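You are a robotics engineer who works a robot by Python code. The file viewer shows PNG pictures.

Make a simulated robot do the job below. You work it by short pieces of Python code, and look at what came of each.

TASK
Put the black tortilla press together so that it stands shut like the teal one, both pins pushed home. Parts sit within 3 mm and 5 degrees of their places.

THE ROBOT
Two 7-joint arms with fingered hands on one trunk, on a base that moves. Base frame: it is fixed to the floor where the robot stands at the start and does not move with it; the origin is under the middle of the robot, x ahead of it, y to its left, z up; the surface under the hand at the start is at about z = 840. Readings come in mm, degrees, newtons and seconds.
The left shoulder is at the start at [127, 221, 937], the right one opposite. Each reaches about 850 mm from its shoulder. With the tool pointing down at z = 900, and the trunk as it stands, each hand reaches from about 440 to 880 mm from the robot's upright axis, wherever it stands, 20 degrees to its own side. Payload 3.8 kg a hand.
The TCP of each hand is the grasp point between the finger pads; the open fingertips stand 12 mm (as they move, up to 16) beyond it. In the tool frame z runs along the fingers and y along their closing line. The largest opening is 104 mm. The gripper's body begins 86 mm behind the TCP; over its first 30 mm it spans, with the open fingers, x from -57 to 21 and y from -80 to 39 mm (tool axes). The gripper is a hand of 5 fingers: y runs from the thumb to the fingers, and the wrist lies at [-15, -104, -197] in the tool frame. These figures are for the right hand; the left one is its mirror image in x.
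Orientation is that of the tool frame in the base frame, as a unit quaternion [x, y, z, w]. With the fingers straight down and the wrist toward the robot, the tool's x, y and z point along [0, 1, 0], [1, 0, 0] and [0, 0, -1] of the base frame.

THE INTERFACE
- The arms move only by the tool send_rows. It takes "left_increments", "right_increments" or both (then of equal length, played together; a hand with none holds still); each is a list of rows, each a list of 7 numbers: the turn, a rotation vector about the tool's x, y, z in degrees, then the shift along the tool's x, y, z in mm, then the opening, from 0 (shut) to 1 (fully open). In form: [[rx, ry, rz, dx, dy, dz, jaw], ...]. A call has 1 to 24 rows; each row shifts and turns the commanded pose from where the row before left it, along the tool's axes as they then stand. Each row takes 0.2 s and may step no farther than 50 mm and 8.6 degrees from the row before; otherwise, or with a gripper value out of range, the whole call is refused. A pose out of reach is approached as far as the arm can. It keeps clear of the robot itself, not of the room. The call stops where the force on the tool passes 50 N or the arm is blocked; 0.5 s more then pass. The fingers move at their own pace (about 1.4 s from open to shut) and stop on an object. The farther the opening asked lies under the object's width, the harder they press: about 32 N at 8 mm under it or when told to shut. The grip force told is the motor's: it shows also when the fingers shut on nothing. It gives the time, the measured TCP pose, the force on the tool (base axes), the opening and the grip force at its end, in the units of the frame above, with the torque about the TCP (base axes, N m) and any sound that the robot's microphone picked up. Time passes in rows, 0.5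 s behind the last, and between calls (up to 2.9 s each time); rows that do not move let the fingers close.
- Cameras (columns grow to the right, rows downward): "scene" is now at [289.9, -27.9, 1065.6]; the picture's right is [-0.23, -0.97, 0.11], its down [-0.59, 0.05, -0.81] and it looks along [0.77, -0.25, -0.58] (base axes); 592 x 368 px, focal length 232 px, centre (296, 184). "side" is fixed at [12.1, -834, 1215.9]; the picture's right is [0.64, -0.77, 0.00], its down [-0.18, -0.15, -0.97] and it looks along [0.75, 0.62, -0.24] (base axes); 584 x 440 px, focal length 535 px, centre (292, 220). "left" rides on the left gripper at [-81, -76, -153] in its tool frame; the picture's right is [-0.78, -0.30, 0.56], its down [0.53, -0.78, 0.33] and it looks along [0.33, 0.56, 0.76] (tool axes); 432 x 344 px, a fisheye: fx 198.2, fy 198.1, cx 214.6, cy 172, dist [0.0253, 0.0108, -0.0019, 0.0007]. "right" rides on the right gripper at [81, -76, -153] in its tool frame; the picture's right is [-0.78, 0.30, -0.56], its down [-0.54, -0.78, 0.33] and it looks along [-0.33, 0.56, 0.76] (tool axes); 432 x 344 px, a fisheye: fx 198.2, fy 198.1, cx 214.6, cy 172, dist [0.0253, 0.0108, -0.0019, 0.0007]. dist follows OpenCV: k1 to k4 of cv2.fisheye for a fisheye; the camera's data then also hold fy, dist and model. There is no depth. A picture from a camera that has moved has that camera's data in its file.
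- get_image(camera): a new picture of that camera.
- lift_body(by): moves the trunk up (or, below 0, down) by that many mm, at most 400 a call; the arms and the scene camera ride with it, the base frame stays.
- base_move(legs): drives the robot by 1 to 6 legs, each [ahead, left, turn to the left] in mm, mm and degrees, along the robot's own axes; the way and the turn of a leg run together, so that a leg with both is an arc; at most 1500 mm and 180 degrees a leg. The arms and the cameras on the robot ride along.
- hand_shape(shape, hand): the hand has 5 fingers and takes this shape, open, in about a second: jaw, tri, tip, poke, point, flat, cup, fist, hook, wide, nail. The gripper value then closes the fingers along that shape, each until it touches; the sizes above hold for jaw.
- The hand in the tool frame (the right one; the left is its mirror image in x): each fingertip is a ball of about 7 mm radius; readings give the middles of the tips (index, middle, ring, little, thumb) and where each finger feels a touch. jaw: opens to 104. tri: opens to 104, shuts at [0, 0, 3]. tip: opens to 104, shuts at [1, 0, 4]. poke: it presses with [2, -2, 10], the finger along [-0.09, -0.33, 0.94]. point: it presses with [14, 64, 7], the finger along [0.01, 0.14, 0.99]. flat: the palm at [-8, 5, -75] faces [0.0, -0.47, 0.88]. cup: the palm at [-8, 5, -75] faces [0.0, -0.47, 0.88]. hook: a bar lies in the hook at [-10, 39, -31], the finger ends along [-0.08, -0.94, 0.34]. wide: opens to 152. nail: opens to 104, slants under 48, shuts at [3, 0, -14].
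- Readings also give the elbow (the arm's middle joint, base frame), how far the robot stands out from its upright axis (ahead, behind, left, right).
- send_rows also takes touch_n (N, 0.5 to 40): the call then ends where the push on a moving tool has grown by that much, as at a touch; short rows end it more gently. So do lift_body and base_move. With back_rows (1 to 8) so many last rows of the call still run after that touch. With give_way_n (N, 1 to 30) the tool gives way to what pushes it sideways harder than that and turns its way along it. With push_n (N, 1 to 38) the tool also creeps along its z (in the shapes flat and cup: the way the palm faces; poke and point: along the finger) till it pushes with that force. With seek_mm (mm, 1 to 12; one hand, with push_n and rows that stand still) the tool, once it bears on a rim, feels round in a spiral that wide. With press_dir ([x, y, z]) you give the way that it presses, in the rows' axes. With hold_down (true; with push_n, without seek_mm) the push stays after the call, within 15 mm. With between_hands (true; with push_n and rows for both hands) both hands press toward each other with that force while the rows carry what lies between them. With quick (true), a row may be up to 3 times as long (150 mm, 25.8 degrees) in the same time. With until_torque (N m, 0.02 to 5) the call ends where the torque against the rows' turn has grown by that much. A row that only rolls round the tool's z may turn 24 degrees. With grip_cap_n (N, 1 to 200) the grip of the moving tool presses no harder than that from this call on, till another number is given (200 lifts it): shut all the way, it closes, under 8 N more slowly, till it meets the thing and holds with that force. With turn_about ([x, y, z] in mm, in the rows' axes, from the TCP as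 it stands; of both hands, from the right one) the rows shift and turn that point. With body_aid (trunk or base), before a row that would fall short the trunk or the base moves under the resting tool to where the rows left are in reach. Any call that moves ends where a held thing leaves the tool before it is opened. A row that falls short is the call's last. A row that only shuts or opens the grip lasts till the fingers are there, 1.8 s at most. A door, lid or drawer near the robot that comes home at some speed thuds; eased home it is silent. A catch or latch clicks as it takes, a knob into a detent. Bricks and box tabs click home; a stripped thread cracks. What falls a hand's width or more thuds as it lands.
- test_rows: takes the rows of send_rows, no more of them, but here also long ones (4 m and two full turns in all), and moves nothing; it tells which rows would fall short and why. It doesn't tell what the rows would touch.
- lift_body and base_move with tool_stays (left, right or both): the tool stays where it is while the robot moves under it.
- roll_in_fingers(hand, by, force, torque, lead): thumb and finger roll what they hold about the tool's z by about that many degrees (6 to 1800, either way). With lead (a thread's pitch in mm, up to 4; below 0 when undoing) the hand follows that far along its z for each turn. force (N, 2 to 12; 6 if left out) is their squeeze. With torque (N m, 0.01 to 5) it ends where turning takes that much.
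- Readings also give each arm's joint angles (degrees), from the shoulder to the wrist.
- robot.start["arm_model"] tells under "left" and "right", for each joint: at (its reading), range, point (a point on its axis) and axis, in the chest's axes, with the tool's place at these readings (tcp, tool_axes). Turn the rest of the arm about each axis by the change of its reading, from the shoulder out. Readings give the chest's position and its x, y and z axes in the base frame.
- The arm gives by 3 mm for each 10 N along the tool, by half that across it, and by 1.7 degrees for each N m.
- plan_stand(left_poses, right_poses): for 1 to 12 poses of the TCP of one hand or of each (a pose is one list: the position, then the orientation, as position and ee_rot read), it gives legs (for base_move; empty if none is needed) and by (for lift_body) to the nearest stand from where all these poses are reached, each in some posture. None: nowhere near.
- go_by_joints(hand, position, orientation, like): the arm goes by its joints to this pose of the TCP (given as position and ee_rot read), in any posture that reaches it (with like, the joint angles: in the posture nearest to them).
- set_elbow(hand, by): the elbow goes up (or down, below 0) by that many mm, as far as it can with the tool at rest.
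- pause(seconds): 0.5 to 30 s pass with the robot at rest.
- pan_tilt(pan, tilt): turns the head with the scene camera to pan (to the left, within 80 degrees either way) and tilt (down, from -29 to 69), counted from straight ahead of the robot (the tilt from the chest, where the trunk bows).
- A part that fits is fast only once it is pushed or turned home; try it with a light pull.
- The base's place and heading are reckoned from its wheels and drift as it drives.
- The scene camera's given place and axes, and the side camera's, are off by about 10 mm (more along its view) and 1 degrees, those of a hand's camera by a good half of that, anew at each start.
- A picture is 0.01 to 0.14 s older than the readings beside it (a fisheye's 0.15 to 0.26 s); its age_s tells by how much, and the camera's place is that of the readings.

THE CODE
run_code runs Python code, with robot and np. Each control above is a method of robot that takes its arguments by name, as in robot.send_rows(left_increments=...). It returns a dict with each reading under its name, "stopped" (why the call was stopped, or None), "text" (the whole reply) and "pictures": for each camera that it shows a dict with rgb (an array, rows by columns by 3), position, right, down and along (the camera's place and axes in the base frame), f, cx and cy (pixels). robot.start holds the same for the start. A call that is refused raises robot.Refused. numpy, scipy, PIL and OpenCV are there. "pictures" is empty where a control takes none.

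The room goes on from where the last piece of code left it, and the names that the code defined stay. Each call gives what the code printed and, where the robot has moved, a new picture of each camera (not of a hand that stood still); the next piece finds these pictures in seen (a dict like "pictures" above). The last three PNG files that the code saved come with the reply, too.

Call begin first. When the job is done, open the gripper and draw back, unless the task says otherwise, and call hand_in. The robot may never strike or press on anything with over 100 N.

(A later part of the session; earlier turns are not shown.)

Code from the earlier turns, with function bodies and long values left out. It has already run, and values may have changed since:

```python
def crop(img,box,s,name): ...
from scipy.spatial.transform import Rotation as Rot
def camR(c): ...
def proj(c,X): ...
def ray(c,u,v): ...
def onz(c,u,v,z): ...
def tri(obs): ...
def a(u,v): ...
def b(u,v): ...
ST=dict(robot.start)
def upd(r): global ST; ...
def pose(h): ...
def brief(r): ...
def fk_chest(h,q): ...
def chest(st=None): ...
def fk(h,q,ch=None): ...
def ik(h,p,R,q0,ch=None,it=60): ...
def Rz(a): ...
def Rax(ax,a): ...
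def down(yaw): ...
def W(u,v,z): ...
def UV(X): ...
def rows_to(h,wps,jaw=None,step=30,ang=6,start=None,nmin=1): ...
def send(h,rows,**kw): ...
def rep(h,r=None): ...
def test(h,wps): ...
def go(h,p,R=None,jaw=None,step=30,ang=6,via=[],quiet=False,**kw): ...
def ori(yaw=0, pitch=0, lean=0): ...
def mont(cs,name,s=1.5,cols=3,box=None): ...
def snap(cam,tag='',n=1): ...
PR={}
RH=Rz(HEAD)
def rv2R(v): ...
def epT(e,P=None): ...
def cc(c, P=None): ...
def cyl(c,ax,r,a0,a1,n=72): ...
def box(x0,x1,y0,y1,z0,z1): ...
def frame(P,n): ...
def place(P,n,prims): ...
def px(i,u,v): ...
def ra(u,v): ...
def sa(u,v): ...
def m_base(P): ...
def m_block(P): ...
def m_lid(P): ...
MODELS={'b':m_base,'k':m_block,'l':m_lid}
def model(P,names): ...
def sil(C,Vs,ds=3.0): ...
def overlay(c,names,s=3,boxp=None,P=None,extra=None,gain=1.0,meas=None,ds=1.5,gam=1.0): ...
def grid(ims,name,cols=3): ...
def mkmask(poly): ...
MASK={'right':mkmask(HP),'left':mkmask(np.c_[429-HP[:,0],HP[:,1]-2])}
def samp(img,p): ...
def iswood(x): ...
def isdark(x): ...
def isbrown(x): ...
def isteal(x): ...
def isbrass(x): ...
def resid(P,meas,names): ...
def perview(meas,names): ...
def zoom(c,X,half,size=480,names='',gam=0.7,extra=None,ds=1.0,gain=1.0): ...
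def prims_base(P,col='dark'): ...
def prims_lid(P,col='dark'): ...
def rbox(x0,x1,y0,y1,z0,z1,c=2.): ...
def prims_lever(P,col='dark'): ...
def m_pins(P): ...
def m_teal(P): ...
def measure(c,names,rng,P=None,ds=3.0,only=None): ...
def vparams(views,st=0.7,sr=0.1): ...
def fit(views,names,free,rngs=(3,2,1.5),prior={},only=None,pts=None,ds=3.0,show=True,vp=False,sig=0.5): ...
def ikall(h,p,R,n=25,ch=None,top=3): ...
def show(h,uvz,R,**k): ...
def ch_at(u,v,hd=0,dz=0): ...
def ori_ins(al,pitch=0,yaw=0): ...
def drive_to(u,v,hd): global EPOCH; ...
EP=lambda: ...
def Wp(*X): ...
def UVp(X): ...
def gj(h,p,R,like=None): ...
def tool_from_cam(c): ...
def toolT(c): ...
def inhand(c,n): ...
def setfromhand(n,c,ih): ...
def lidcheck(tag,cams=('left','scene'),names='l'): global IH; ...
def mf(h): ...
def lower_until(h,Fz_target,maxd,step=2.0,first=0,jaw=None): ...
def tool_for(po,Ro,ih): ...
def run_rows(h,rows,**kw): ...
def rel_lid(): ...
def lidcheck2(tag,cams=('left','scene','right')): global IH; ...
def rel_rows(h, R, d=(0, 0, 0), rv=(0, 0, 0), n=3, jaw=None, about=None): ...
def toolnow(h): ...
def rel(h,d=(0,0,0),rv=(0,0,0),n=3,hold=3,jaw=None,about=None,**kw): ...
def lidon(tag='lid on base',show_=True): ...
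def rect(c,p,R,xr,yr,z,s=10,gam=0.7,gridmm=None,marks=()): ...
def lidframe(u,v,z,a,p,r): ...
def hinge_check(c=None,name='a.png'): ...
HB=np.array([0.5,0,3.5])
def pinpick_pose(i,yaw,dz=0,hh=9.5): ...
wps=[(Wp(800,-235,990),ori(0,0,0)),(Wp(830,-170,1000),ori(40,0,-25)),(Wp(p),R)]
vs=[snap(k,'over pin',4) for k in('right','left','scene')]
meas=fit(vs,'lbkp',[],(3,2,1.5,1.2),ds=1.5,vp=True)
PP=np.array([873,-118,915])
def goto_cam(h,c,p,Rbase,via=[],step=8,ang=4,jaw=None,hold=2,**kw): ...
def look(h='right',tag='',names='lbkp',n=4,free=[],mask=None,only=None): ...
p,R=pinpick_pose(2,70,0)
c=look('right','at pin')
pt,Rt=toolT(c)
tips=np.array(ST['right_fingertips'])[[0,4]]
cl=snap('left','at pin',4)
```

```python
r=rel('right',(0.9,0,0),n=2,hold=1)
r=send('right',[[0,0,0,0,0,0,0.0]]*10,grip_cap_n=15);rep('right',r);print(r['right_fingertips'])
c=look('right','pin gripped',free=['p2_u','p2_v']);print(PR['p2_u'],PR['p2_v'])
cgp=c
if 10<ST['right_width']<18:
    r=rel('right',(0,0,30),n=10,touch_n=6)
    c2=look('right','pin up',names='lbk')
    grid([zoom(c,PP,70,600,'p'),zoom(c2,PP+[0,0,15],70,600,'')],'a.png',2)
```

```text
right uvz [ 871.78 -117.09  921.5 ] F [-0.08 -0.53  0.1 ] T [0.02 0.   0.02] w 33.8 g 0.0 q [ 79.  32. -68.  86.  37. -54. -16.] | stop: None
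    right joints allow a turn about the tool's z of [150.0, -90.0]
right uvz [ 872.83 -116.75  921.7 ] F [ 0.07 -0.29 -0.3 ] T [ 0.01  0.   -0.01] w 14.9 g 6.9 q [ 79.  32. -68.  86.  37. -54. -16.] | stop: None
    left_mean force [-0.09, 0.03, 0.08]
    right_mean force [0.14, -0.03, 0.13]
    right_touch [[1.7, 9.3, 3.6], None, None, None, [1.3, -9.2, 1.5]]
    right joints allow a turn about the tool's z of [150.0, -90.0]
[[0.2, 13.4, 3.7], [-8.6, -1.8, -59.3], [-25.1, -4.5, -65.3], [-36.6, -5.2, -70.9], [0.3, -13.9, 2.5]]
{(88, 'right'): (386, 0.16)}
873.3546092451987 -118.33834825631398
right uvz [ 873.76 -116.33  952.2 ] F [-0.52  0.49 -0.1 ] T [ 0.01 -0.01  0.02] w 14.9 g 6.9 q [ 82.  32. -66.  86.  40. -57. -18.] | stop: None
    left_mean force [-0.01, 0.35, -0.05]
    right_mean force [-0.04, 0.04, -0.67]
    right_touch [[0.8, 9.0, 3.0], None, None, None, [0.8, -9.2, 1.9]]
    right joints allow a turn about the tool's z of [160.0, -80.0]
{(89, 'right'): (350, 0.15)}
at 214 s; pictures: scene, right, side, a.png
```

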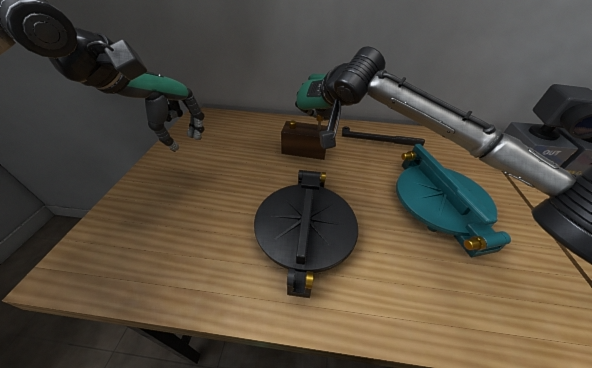

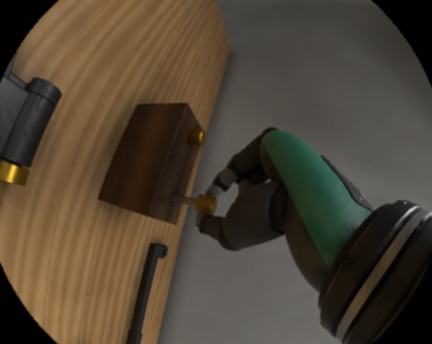

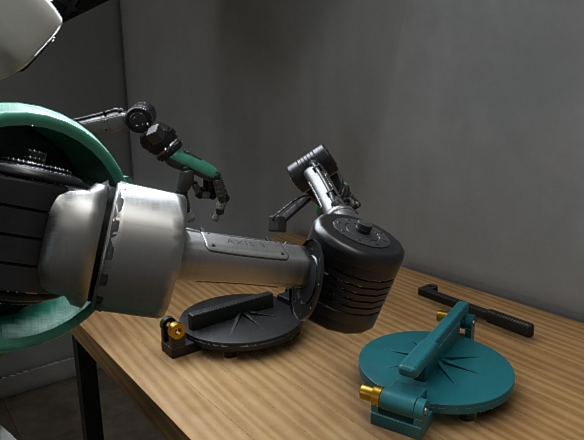

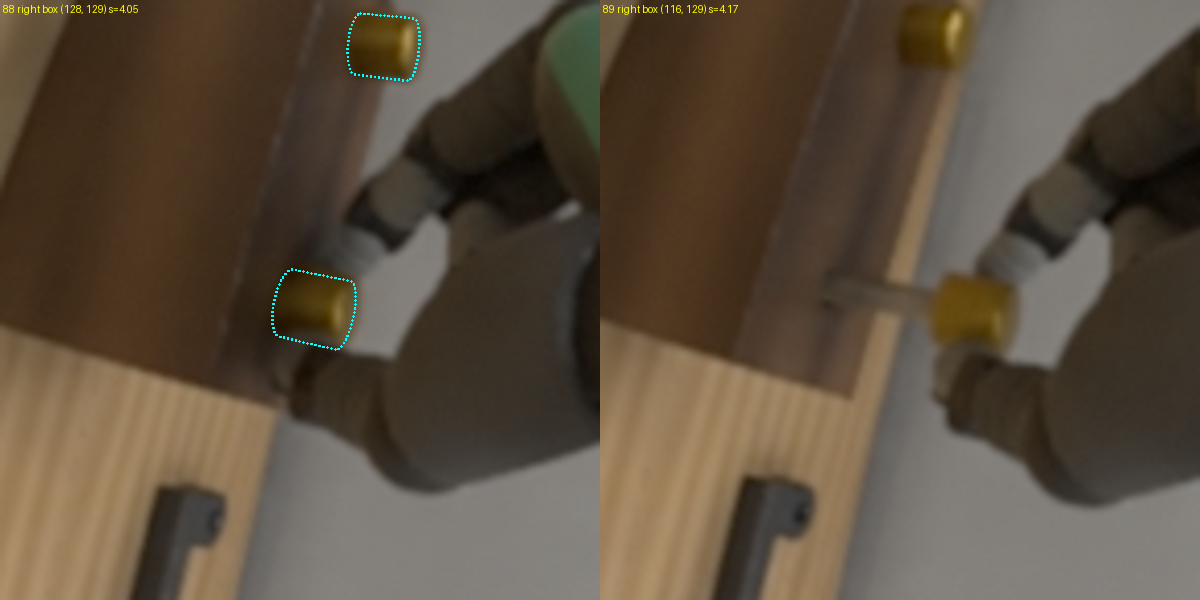

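```python
r=rel('right',(0,0,15),n=6,touch_n=6)
c2=look('right','pin up',names='lbk');cl=snap('left','pin up',4);cs_=snap('scene','pin up',4)
grid([zoom(c2,PP+[0,0,20],60,560,''),zoom(cl,PP+[0,0,20],60,560,''),zoom(cs_,PP+[0,0,20],60,560,'')],'a.png',3)
```

```text
right uvz [ 873.15 -116.78  967.3 ] F [ 0.22 -0.05 -0.2 ] T [-0.02  0.03  0.  ] w 14.9 g 6.7 q [ 83.  32. -66.  87.  41. -59. -18.] | stop: None
    left_mean force [-0.15, 0.04, -0.09]
    right_mean force [-0.2, 0.17, -0.2]
    right_touch [[0.8, 9.0, 2.8], None, None, None, [0.6, -8.8, 2.0]]
    right joints allow a turn about the tool's z of [160.0, -80.0]
{(90, 'right'): (331, 0.17)}
at 216 s; pictures: scene, right, side, a.png
```

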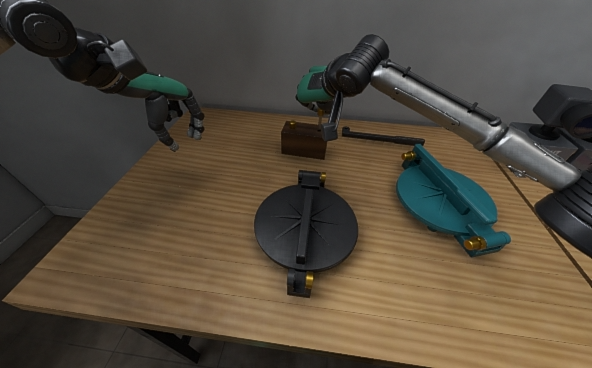

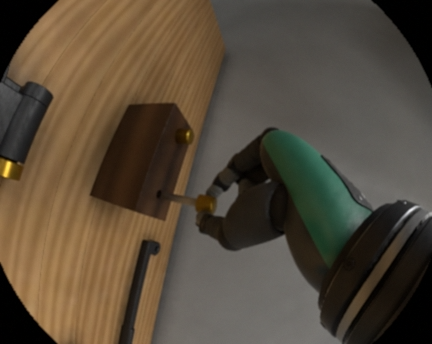

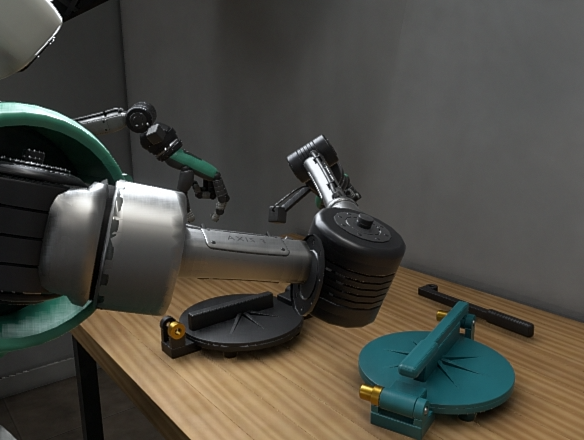

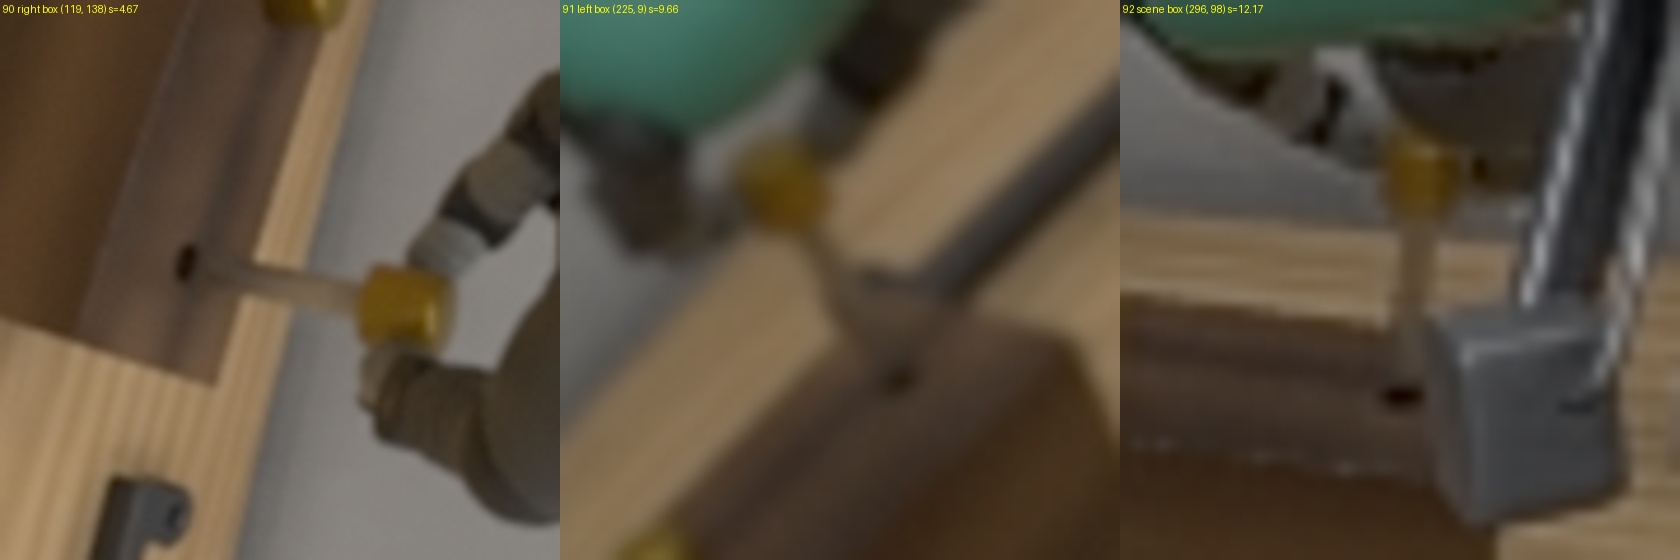

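```python
pt,Rt=toolT(c2);pg,Rg=toolT(cgp);print(pt-pg)
d=pg-pt
r=rel('right',(d[0]*0.7,d[1]*0.7,-12),n=8,touch_n=2.0)
if not r['stopped']:
    r=rel('right',(0,0,d[2]+12+0.5),n=10,touch_n=3)
c3=look('right','pin back',names='lbk');print(toolT(c3)[0]-pg)
grid([zoom(c3,PP+[0,0,10],60,560,'p')],'a.png',3)
```

```text
[ 0.61 -0.33 45.59]
right uvz [ 872.48 -117.44  956.6 ] F [ 0.19  0.04 -0.1 ] T [-0.01 -0.01  0.01] w 14.9 g 6.6 q [ 82.  32. -67.  87.  40. -57. -17.] | stop: None
    left_mean force [0.04, 0.2, 0.22]
    right_mean force [-0.05, -0.02, -0.27]
    right_touch [[1.1, 9.0, 3.7], None, None, None, [1.1, -8.7, 1.2]]
    right joints allow a turn about the tool's z of [160.0, -80.0]
right uvz [ 872.6  -117.52  923.1 ] F [-0.09  0.39  0.  ] T [0.   0.   0.02] w 13.9 g 6.7 q [ 79.  32. -68.  86.  37. -54. -16.] | stop: None
    left_mean force [-0.15, 0.19, 0.41]
    right_mean force [0.13, 0.06, -0.55]
    right_touch [[1.3, 9.2, 2.9], None, None, None, [1.8, -9.4, 2.0]]
    right joints allow a turn about the tool's z of [150.0, -90.0]
{(93, 'right'): (345, 0.14)}
[ 0.39 -0.9   0.33]
at 221 s; pictures: scene, right, side, a.png
```

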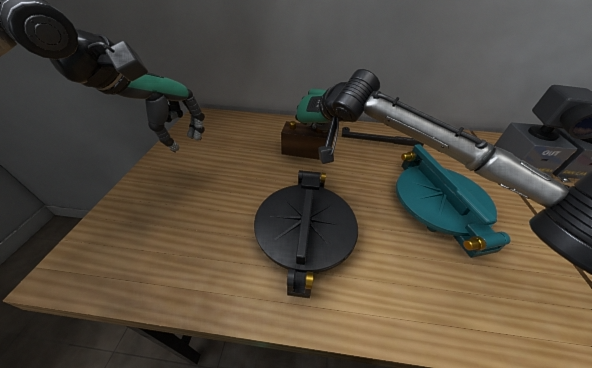

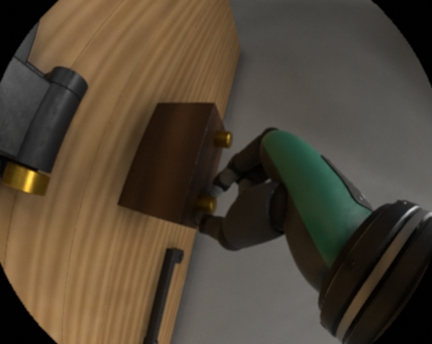

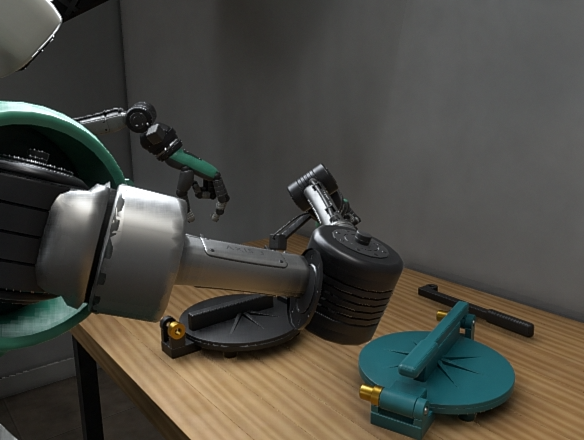

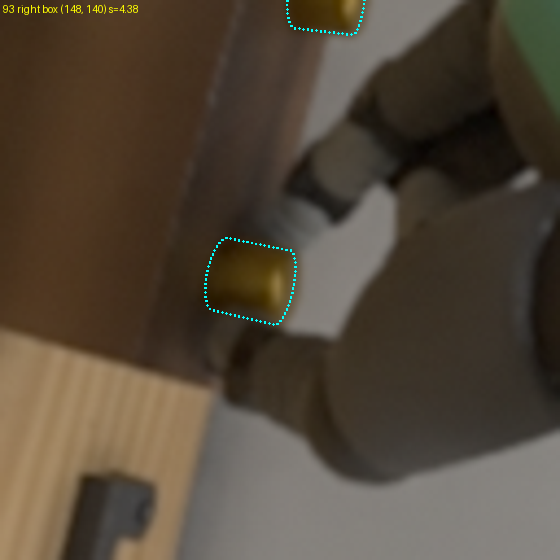

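```python
r=send('right',[[0,0,0,0,0,0,0.0]]*10,grip_cap_n=200);rep('right',r);print(r['right_fingertips'])
r=send('right',[[0,0,0,0,0,0,0.32]]*4)
r=rel('right',(0,0,28),n=4,hold=0)
p,R=pinpick_pose(1,70,28)
go('right',Wp(p),R,step=12);upd(robot.pause(seconds=0.5))
c=look('right','over pin1')
p,R=pinpick_pose(1,70,0,9.0)
r=goto_cam('right',c,p,R,via=[(p+[0,0,15],R)],step=5,touch_n=3)
c=look('right','at pin');pt,Rt=toolT(c);print('balls mid',pt+Rt@HB,'want',p+RH.T@R@HB)
tips=np.array(ST['right_fingertips'])[[0,4]];print(tips)
P1=np.array([PR['p1_u'],PR['p1_v'],918])
grid([zoom(c,P1,80,600,'pk',extra=pt+tips@Rt.T)],'a.png',2)
```

```text
right uvz [ 872.65 -117.3   922.9 ] F [0.64 0.35 1.1 ] T [-0.03  0.01 -0.02] w 13.1 g 14.5 q [ 79.  32. -68.  86.  37. -54. -16.] | stop: None
    left_mean force [0.1, 0.16, -0.05]
    right_mean force [0.18, 0.33, 0.44]
    right_touch [[1.7, 9.2, 2.6], None, None, None, [1.2, -9.1, 3.6]]
    right joints allow a turn about the tool's z of [150.0, -90.0]
[[0.5, 12.4, 3.9], [-8.6, -1.8, -59.3], [-24.4, -4.5, -66.1], [-36.4, -4.4, -69.2], [1.2, -14.6, 2.8]]
right uvz [ 873.68 -116.86  950.2 ] F [-0.32 -0.38  0.6 ] T [0.02 0.03 0.01] w 32.6 g 0.0 q [ 81.  32. -67.  87.  40. -57. -17.] | stop: None
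    right joints allow a turn about the tool's z of [160.0, -90.0]
right uvz [875.16 -45.5  951.  ] F [1.12 0.46 0.1 ] T [ 0.   -0.02 -0.01] w 32.6 g 0.0 q [ 85.  20. -70.  76.  35. -58. -14.] | stop: None
    right joints allow a turn about the tool's z of [110.0, -60.0]
   err [-1.07  1.75  0.47] 0.6
{(94, 'right'): (294, 0.18)}
right uvz [876.39 -47.27 921.9 ] F [0.07 0.12 0.5 ] T [-0.01  0.03 -0.02] w 32.6 g 0.0 q [ 82.  20. -70.  76.  34. -55. -13.] | stop: None
    left_mean force [0.03, -0.04, 0.1]
    right_mean force [-0.16, -0.03, -0.22]
    right joints allow a turn about the tool's z of [120.0, -60.0]
{(95, 'right'): (257, 0.16)}
balls mid [877.33 -48.54 919.73] want [877.73 -48.52 919.21]
[[  0.4  24.4   4.1]
 [ -0.4 -25.2   2.6]]
at 231 s; pictures: scene, right, side, a.png
```

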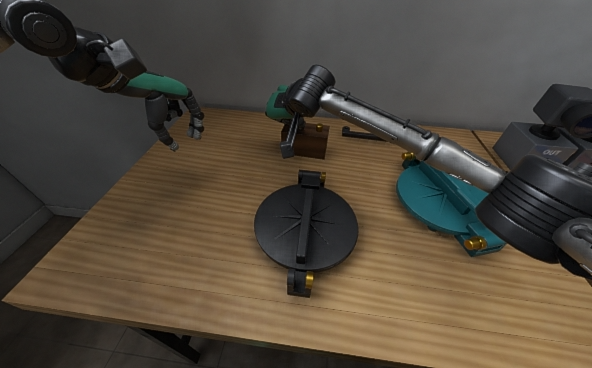

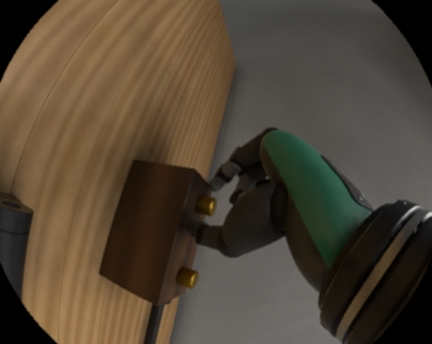

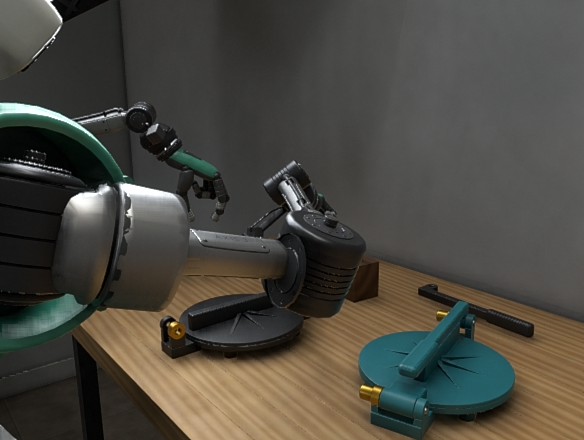

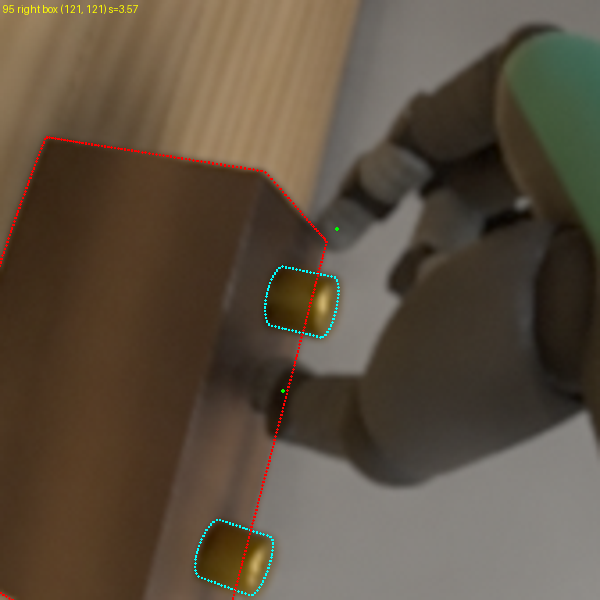

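```python
r=send('right',[[0,0,0,0,0,0,0.0]]*12);rep('right',r);print(r['right_fingertips'])
cgp=look('right','pin gripped')
if 10<ST['right_width']<18:
    r=rel('right',(0,0,58),n=15,touch_n=6)
    c1=look('right','pin up',names='lbk')
    r=rel('right',(0,0,17),n=5,touch_n=6)
    c2=look('right','pin up',names='lbk');cl=snap('left','pin up',4)
    grid([zoom(c1,P1+[0,0,25],70,560,''),zoom(c2,P1+[0,0,35],70,560,''),zoom(cl,P1+[0,0,35],70,560,'')],'a.png',3)
```

```text
right uvz [876.48 -47.66 922.1 ] F [ 0.13 -0.58 -0.2 ] T [ 0.03 -0.    0.01] w 9.8 g 32.0 q [ 82.  20. -70.  76.  34. -55. -13.] | stop: None
    left_mean force [0.03, 0.11, -0.12]
    right_mean force [-0.34, -0.48, 0.05]
    right_touch [[1.4, 10.4, 3.8], None, None, None, [0.7, -7.9, 1.4]]
    right joints allow a turn about the tool's z of [120.0, -60.0]
[[1.0, 13.9, 4.4], [-9.0, -1.7, -57.8], [-25.3, -5.1, -64.9], [-37.1, -5.7, -71.2], [1.2, -12.1, 1.5]]
{(96, 'right'): (258, 0.16)}
at 234 s; pictures: scene, right, side
```

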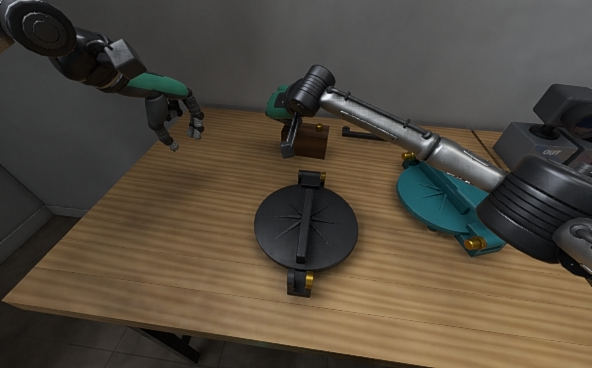

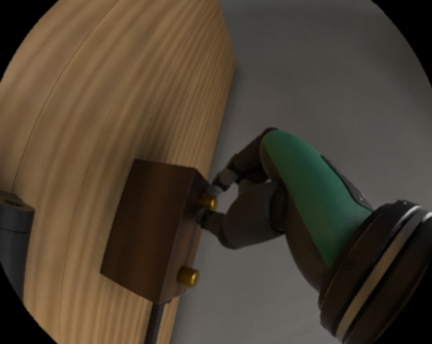

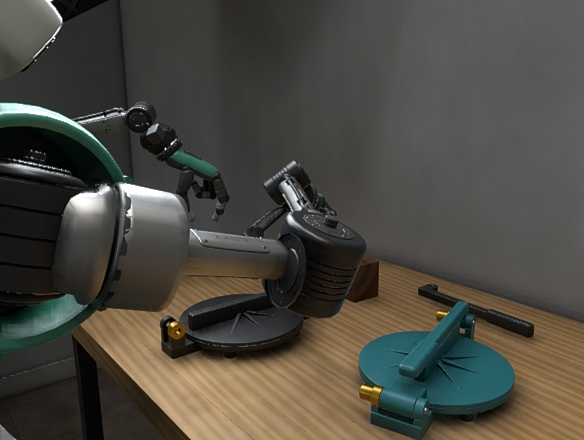

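```python
r=send('right',[[0,0,0,0,0,0,0.27]]*3)
r=send('right',[[0,0,0,0,0,0,0.0]]*12,grip_cap_n=16);rep('right',r);print(r['right_fingertips'])
cgp=look('right','pin gripped')
if 9<ST['right_width']<18:
    r=rel('right',(0,0,58),n=15,touch_n=6)
    c1=look('right','pin up',names='lbk')
    r=rel('right',(0,0,17),n=5,touch_n=6)
    c2=look('right','pin up',names='lbk');cl=snap('left','pin up',4)
    grid([zoom(c1,P1+[0,0,25],70,560,''),zoom(c2,P1+[0,0,35],70,560,''),zoom(cl,P1+[0,0,35],70,560,'')],'a.png',3)
```

```text
right uvz [876.64 -47.   922.1 ] F [-0.14  0.17 -0.6 ] T [-0.    0.01  0.  ] w 14.8 g 15.9 q [ 82.  20. -70.  76.  34. -55. -13.] | stop: None
    left_mean force [0.13, 0.15, 0.12]
    right_mean force [0.21, -0.06, 0.21]
    right_touch [[0.7, 8.1, 4.5], None, None, None, [1.2, -8.6, 1.6]]
    right joints allow a turn about the tool's z of [120.0, -60.0]
[[1.7, 12.4, 2.6], [-7.5, -1.9, -59.0], [-25.1, -4.5, -66.7], [-38.0, -5.9, -71.1], [-0.4, -13.3, 2.2]]
{(97, 'right'): (258, 0.26)}
right uvz [874.42 -46.28 980.2 ] F [ 0.1   0.43 -0.7 ] T [ 0.   -0.01  0.05] w 14.8 g 16.0 q [ 87.  20. -67.  76.  38. -60. -16.] | stop: None
    left_mean force [0.03, 0.19, 0.17]
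    right_mean force [-0.32, -0.15, -0.78]
    right_touch [[0.7, 8.4, 3.4], None, None, None, [1.2, -9.0, 1.6]]
    right joints allow a turn about the tool's z of [120.0, -60.0]
{(98, 'right'): (226, 0.07)}
right uvz [875.23 -45.79 997.4 ] F [-0.25 -0.26 -0.4 ] T [-0.01 -0.01 -0.03] w 13.9 g 16.0 q [ 88.  19. -66.  76.  39. -62. -17.] | stop: None
    left_mean force [0.04, -0.27, -0.18]
    right_mean force [0.02, -0.16, -1.1]
    right_touch [[0.4, 8.2, 4.1], None, None, None, [0.5, -9.3, 2.6]]
    right joints allow a turn about the tool's z of [110.0, -60.0]
{(99, 'right'): (217, 0.11)}
at 245 s; pictures: scene, right, side, a.png
```

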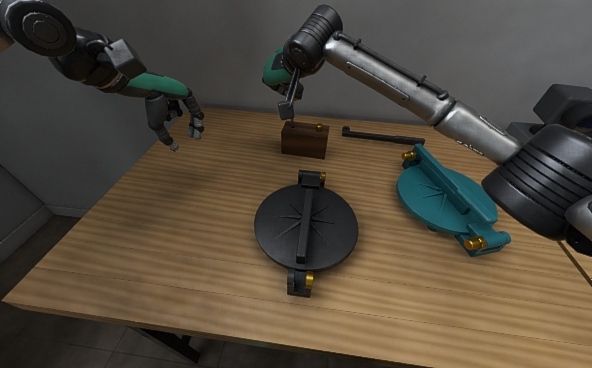

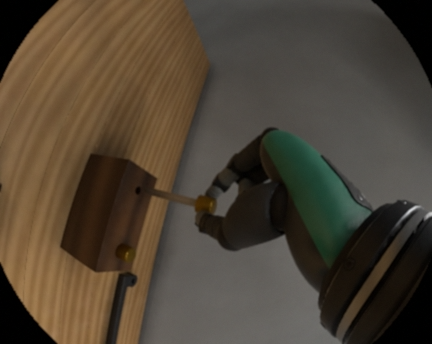

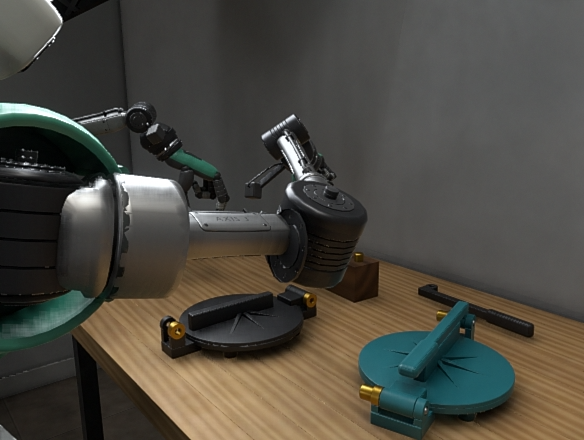

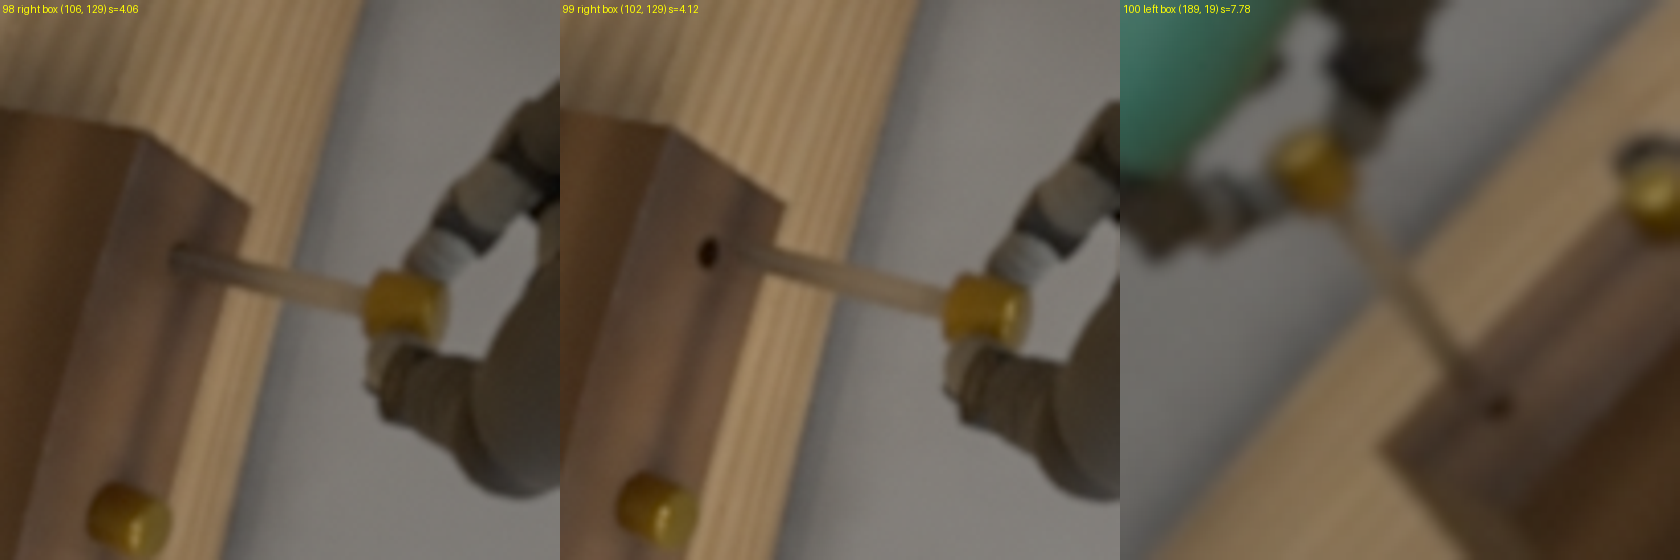

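```python
DP=np.array([1,0,1.])/np.sqrt(2);PIN0=HB+9*DP   # head underside in tool frame
pb,Rb=frame(PR,'b')
def ins_pose(x,z,o,gap,L,pitch=0,dz=0,pin0=None,dp=None):
    pin0=PIN0 if pin0 is None else pin0;dp=DP if dp is None else dp
    pb,Rb=frame(PR,'b');R=RH.T@ori_ins(45,pitch,PR['b_a'])
    ax=np.cross(R@dp,Rb[:,1]);R=Rot.from_rotvec(ax).as_matrix()@R
    tip=pb+Rb@[x,-o-gap,z+dz];return tip-R@(pin0+L*dp),RH@R
p,R=ins_pose(122,32,31,6,63,0,60)
wps=[(Wp(830,-110,1020),ori(60,0,-35)),(Wp(760,-200,1010),ori(10,0,10)),(Wp(p),R)]
print(test('right',wps+[(Wp(p-[0,0,60]),R),(Wp(p+[0,70,-60]),R)]))
go('right',*wps[-1],via=wps[:-1],step=15,ang=5);print(UV(ST['right_elbow']))
upd(robot.pause(seconds=0.6))
vs=[snap(k,'pin level',4) for k in('right','left','scene')]
meas=fit(vs,'lbk',[],(3,2,1.5,1.2),ds=1.5,vp=True);perview(meas,'lbk')
pt,Rt=toolT(vs[0]);ex=np.array([pt+Rt@(PIN0+s*DP) for s in(-14.5,0,20,40,63)])
grid([zoom(v,ex[2],70,560,'',extra=ex) for v in vs],'a.png',3)
```

```text
every row is in reach
right fingertips at the last pose, as now bent (base frame): [[697.0, -319.0, 874.0], [673.0, -365.0, 911.0], [667.0, -381.0, 904.0], [664.0, -393.0, 899.0], [672.0, -313.0, 874.0]]
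right uvz [ 740.23 -227.41  937.4 ] F [0.07 0.12 0.3 ] T [-0.03 -0.01  0.02] w 13.5 g 16.0 q [ 34.  63. -23. 117.  65. -49.  64.] | stop: None
    right_touch [[1.2, 8.3, 4.1], None, None, None, [0.8, -8.2, 1.6]]
    right joints allow a turn about the tool's z of [130.0, -200.0]
   err [ 0.99 -1.6   2.07] 0.28
[ 399.35 -594.4   997.4 ]
n 1188 mad 0.14

{(101, 'right'): (385, 0.11), (102, 'left'): (405, 0.17), (103, 'scene'): (398, 0.15)}
at 252 s; pictures: scene, right, side, a.png
```

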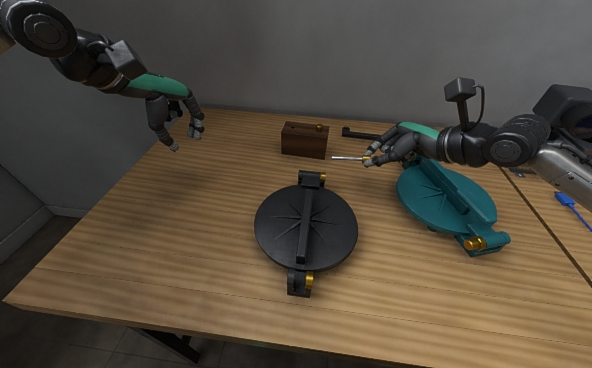

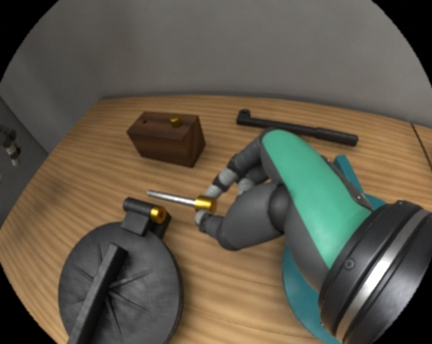

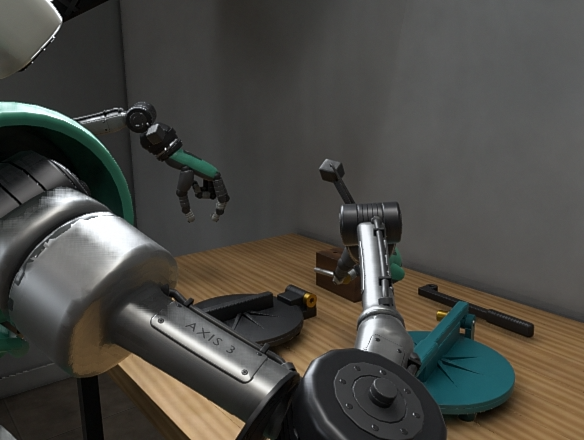

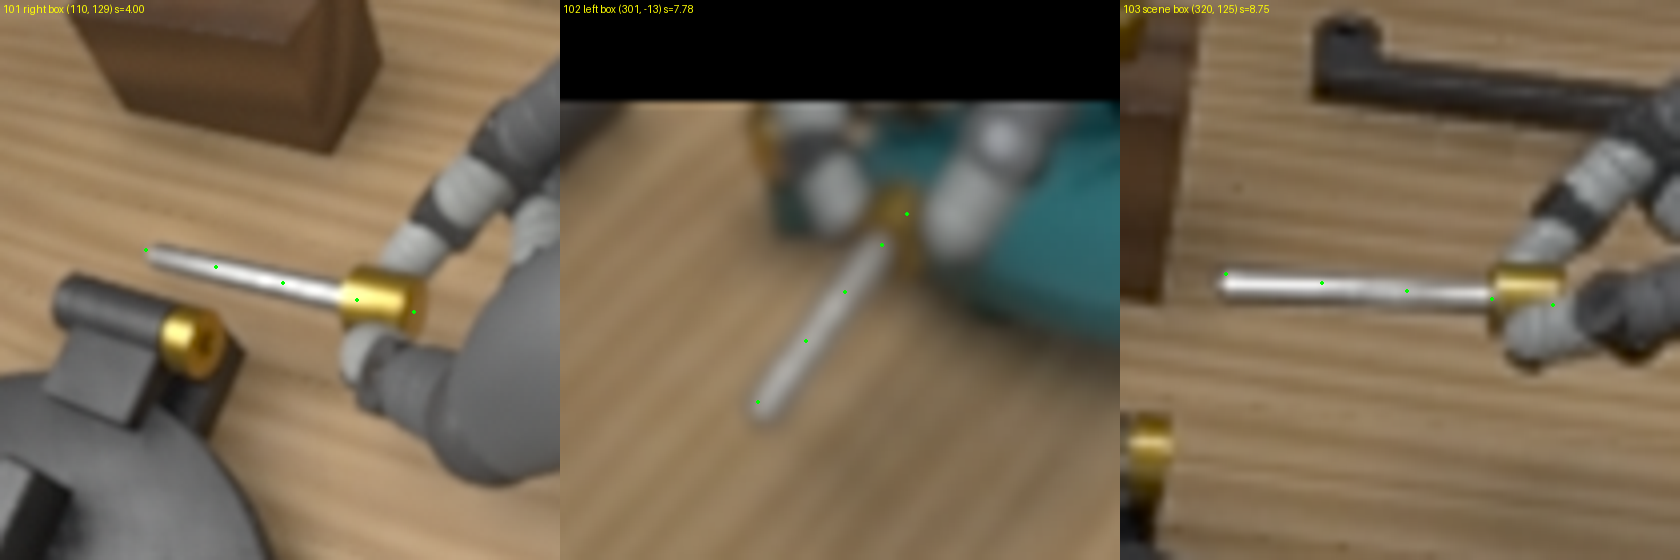

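```python
from scipy.ndimage import gaussian_filter1d
def _measure0(c,names,rng,P=None,ds=3.0,only=None):
    P=P or PR;C=cc(c,P);out=[];H,Wd=c['rgb'].shape[:2];hand=c['cam'] in MASK
    for k,(Vs,cl) in model(P,names).items():
        off=2.5 if hand else 1.6
        if only and not any(k.startswith(o) for o in only):continue
        if cl=='none':continue
        r=sil(C,Vs,ds)
        if r is None:continue
        I,J,T,p,n=r
        if len(I)==0:continue
        if cl=='steel':off=2.0 if hand else 1.5
        s=np.arange(-rng-off-1,rng+off+1.01,0.25);pr=samp(c['rgbf'],p[:,None]+s[None,:,None]*n[:,None])
        if cl=='brass': f=-(0.5*pr[...,0]+0.5*pr[...,1]-1.75*pr[...,2])
        elif cl=='brown': f=pr[...,1]
        elif cl=='steel': f=pr[...,0]-pr[...,2]
        else: f=pr[...,0]
        g=gaussian_filter1d(f,2.4 if hand else 2.0,axis=1,order=1)*4
        o=int(off*4);ins=np.roll(pr,o,1);ous=np.roll(pr,-o,1)
        if cl=='dark':ok=isdark(ins)&iswood(ous)
        elif cl=='brown':ok=isbrown(ins)&iswood(ous)&(ins[...,1]<0.75*ous[...,1])
        elif cl=='teal':ok=isteal(ins)&iswood(ous)
        elif cl=='brass':ok=isbrass(ins)&~isbrass(ous)
        elif cl=='steel':ok=(ins[...,2]>0.75*ins[...,0])&iswood(ous)
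        ok&=(np.abs(s)<=rng)[None]&(g>=np.roll(g,1,1))&(g>np.roll(g,-1,1))&(g>4)
        sc=np.where(ok,g,0);b=sc.argmax(1);ii=np.arange(len(b));good=sc[ii,b]>0
        b=np.clip(b,1,len(s)-2);y0,y1,y2=g[ii,b-1],g[ii,b],g[ii,b+1]
        d=s[b]+0.25*0.5*(y0-y2)/np.minimum(y0-2*y1+y2,-1e-9)
        m=p+np.where(good,d,0)[:,None]*n
        good&=(m[:,0]>3)&(m[:,0]<Wd-4)&(m[:,1]>3)&(m[:,1]<H-4)
        mk=c.get('mask',MASK.get(c['cam']))
        if mk is not None and not k.startswith('n.'): good&=mk[np.clip(m[:,1].astype(int),0,H-1),np.clip(m[:,0].astype(int),0,Wd-1)]==0
        if good.sum()>0:out.append((c,k,I[good],J[good],T[good],m[good],n[good]))
    return out
PR.update(n_u=0.,n_v=0.,n_z=0.,n_a=90.,n_p=0.,ns=3.3,nL=63.)
MODELS['n']=lambda P:place(P,'n',{'shaft':(np.r_[cyl([0,0,0],0,P['ns'],0,P['nL']-2.5,16),cyl([0,0,0],0,P['ns']*0.45,0,P['nL'],16)],'steel'),'head':(cyl([0,0,0],0,P['pr'],-P['ph'],0,24),'brass')})
NP_=['n_u','n_v','n_z','n_a','n_p']
def pin_from_hand(c):
    pt,Rt=toolT(c);p=pt+Rt@PIN0;d=Rt@DP
    PR.update(n_u=p[0],n_v=p[1],n_z=p[2]-PR['zt'],n_a=np.degrees(np.arctan2(d[1],d[0])),n_p=-np.degrees(np.arcsin(d[2])))
def pin_report(c,x,z,o,update=True):
    global PIN0,DP
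    pt,Rt=toolT(c);p,R=frame(PR,'n');pb,Rb=frame(PR,'b')
    a,b=Rt.T@(p-pt),Rt.T@R[:,0]
    print('in hand',a,b*100,'| tip',Rb.T@(p+R[:,0]*PR['nL']-pb)-[x,-o,z],'head',Rb.T@(p-pb)-[x,-o,z])
    if update:PIN0,DP=a,b
def pinfit(x,z,o,cams=('right','left','scene','side'),free=[],names='lbkn',update=True,size=420):
    vs=[snap(k,'pin',4) for k in cams]
    fit([v for v in vs if v['cam']!='side'],names.replace('n',''),[],(3,2,1.5),ds=1.5,vp=True,show=False)
    pin_from_hand(vs[0])
    meas=fit(vs,'n',NP_+free,(3,2,1.5,1.2),ds=1.0);perview(meas,'n');pin_report(vs[0],x,z,o,update)
    p,R=frame(PR,'n');ctr=p+R[:,0]*PR['nL']*0.7
    grid([zoom(v,ctr,55,size,'n') for v in vs]+[zoom(v,ctr,55,size,'') for v in vs],'a.png',len(vs));return vs
r=upd(robot.set_elbow(hand='right',by=90));rep('right',r);print(UV(ST['right_elbow']))
go('left',Wp(720,60,960),ori(-30,0,-10),quiet=True)
p,R=ins_pose(122,32,31,8,63,0,14)
r=go('right',Wp(p),R,step=6,touch_n=3);print(UV(ST['right_elbow']))
upd(robot.pause(seconds=0.6))
vs=pinfit(122,32,31,free=['ns','nL'])
```

```text
right uvz [ 740.4  -227.27  937.  ] F [ 0.13  0.34 -0.8 ] T [ 0.01 -0.03  0.  ] w 13.5 g 15.8 q [ 74.  76. -70. 117.  70. -33.  74.] | stop: None
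    right_touch [[0.9, 9.6, 4.0], None, None, None, [1.6, -9.2, 2.0]]
[ 411.24 -617.93 1082.1 ]
right uvz [ 739.96 -226.24  889.5 ] F [ 0.52 -0.49 -1.3 ] T [ 0.   -0.01  0.01] w 13.6 g 16.2 q [ 69.  75. -72. 115.  63. -27.  77.] | stop: None
    right_touch [[0.9, 9.2, 3.6], None, None, None, [-0.5, -9.0, 1.7]]
    right joints allow a turn about the tool's z of [140.0, -10.0]
   err [0.69 1.57 0.17] 0.87
[ 410.91 -615.13 1071.  ]
n 259 mad 0.127
n_u=739.18(0.17)  n_v=-214.30(0.19)  n_z=44.62(0.30)  n_a=93.25(0.35)  n_p=3.42(0.57)  ns=3.86(0.06)  nL=64.28(0.60)
{(104, 'right'): (120, 0.11), (105, 'left'): (74, 0.4), (106, 'scene'): (65, 0.09)}
in hand [ 6.17 -0.16  9.79] [65.18 -5.22 75.66] | tip [-2.38 -4.69  8.79] head [  0.58 -68.79  12.62]
at 258 s; pictures: scene, right, left, side, a.png
```

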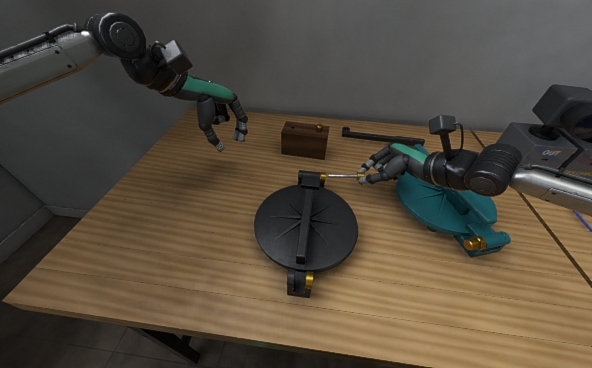

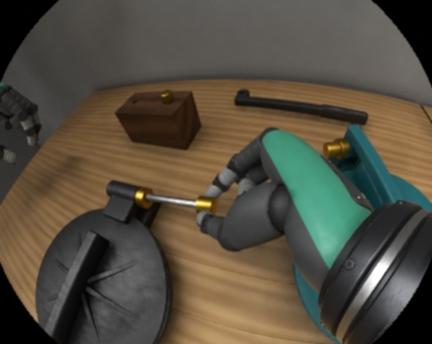

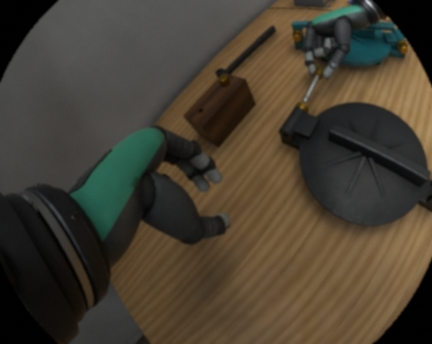

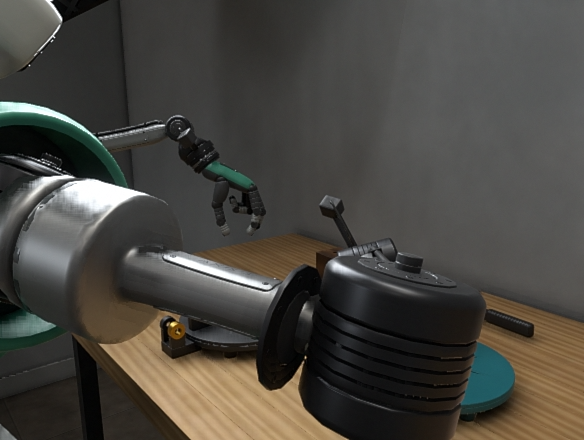

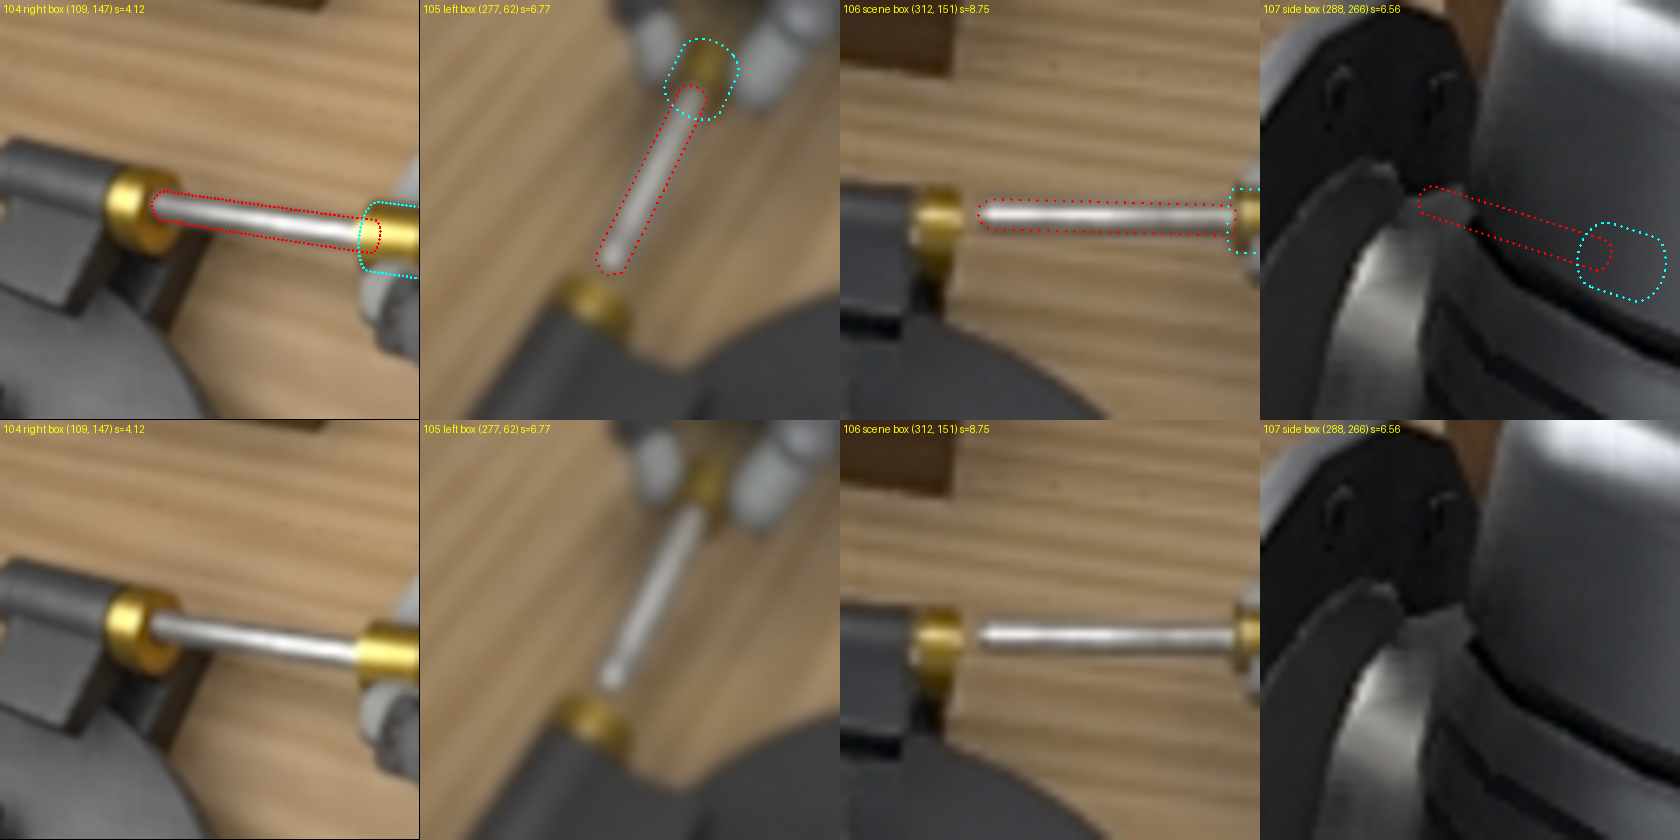

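```python
PR['nL']=63.5;PR['ns']=3.7
p,R=ins_pose(122,32,31,5,63.5,0,0)
r=goto_cam('right',vs[0],p,R,step=3,ang=1.2,touch_n=3)
vs=pinfit(122,32,31,cams=('right','left','scene'),size=520)
```

```text
right uvz [ 739.21 -224.78  876.4 ] F [ 0.09 -0.39  0.  ] T [-0.02  0.01  0.  ] w 13.7 g 16.1 q [ 64.  75. -71. 115.  54. -23.  87.] | stop: None
    left_mean force [-0.36, 0.18, 0.27]
    right_mean force [0.47, 0.42, -0.53]
    right_touch [[1.4, 7.4, 3.6], None, None, None, [0.9, -8.7, 2.2]]
    right joints allow a turn about the tool's z of [140.0, -10.0]
n 254 mad 0.151
n_u=739.18(0.26)  n_v=-214.68(0.25)  n_z=34.37(0.44)  n_a=88.84(0.43)  n_p=0.97(0.74)
{(108, 'right'): (128, 0.07), (109, 'left'): (62, 0.56), (110, 'scene'): (64, 0.17)}
in hand [ 7.12 -0.67  8.47] [64.32 -1.78 76.55] | tip [ 2.53 -5.71  1.29] head [  0.58 -69.17   2.37]
at 259 s; pictures: scene, right, side, a.png
```

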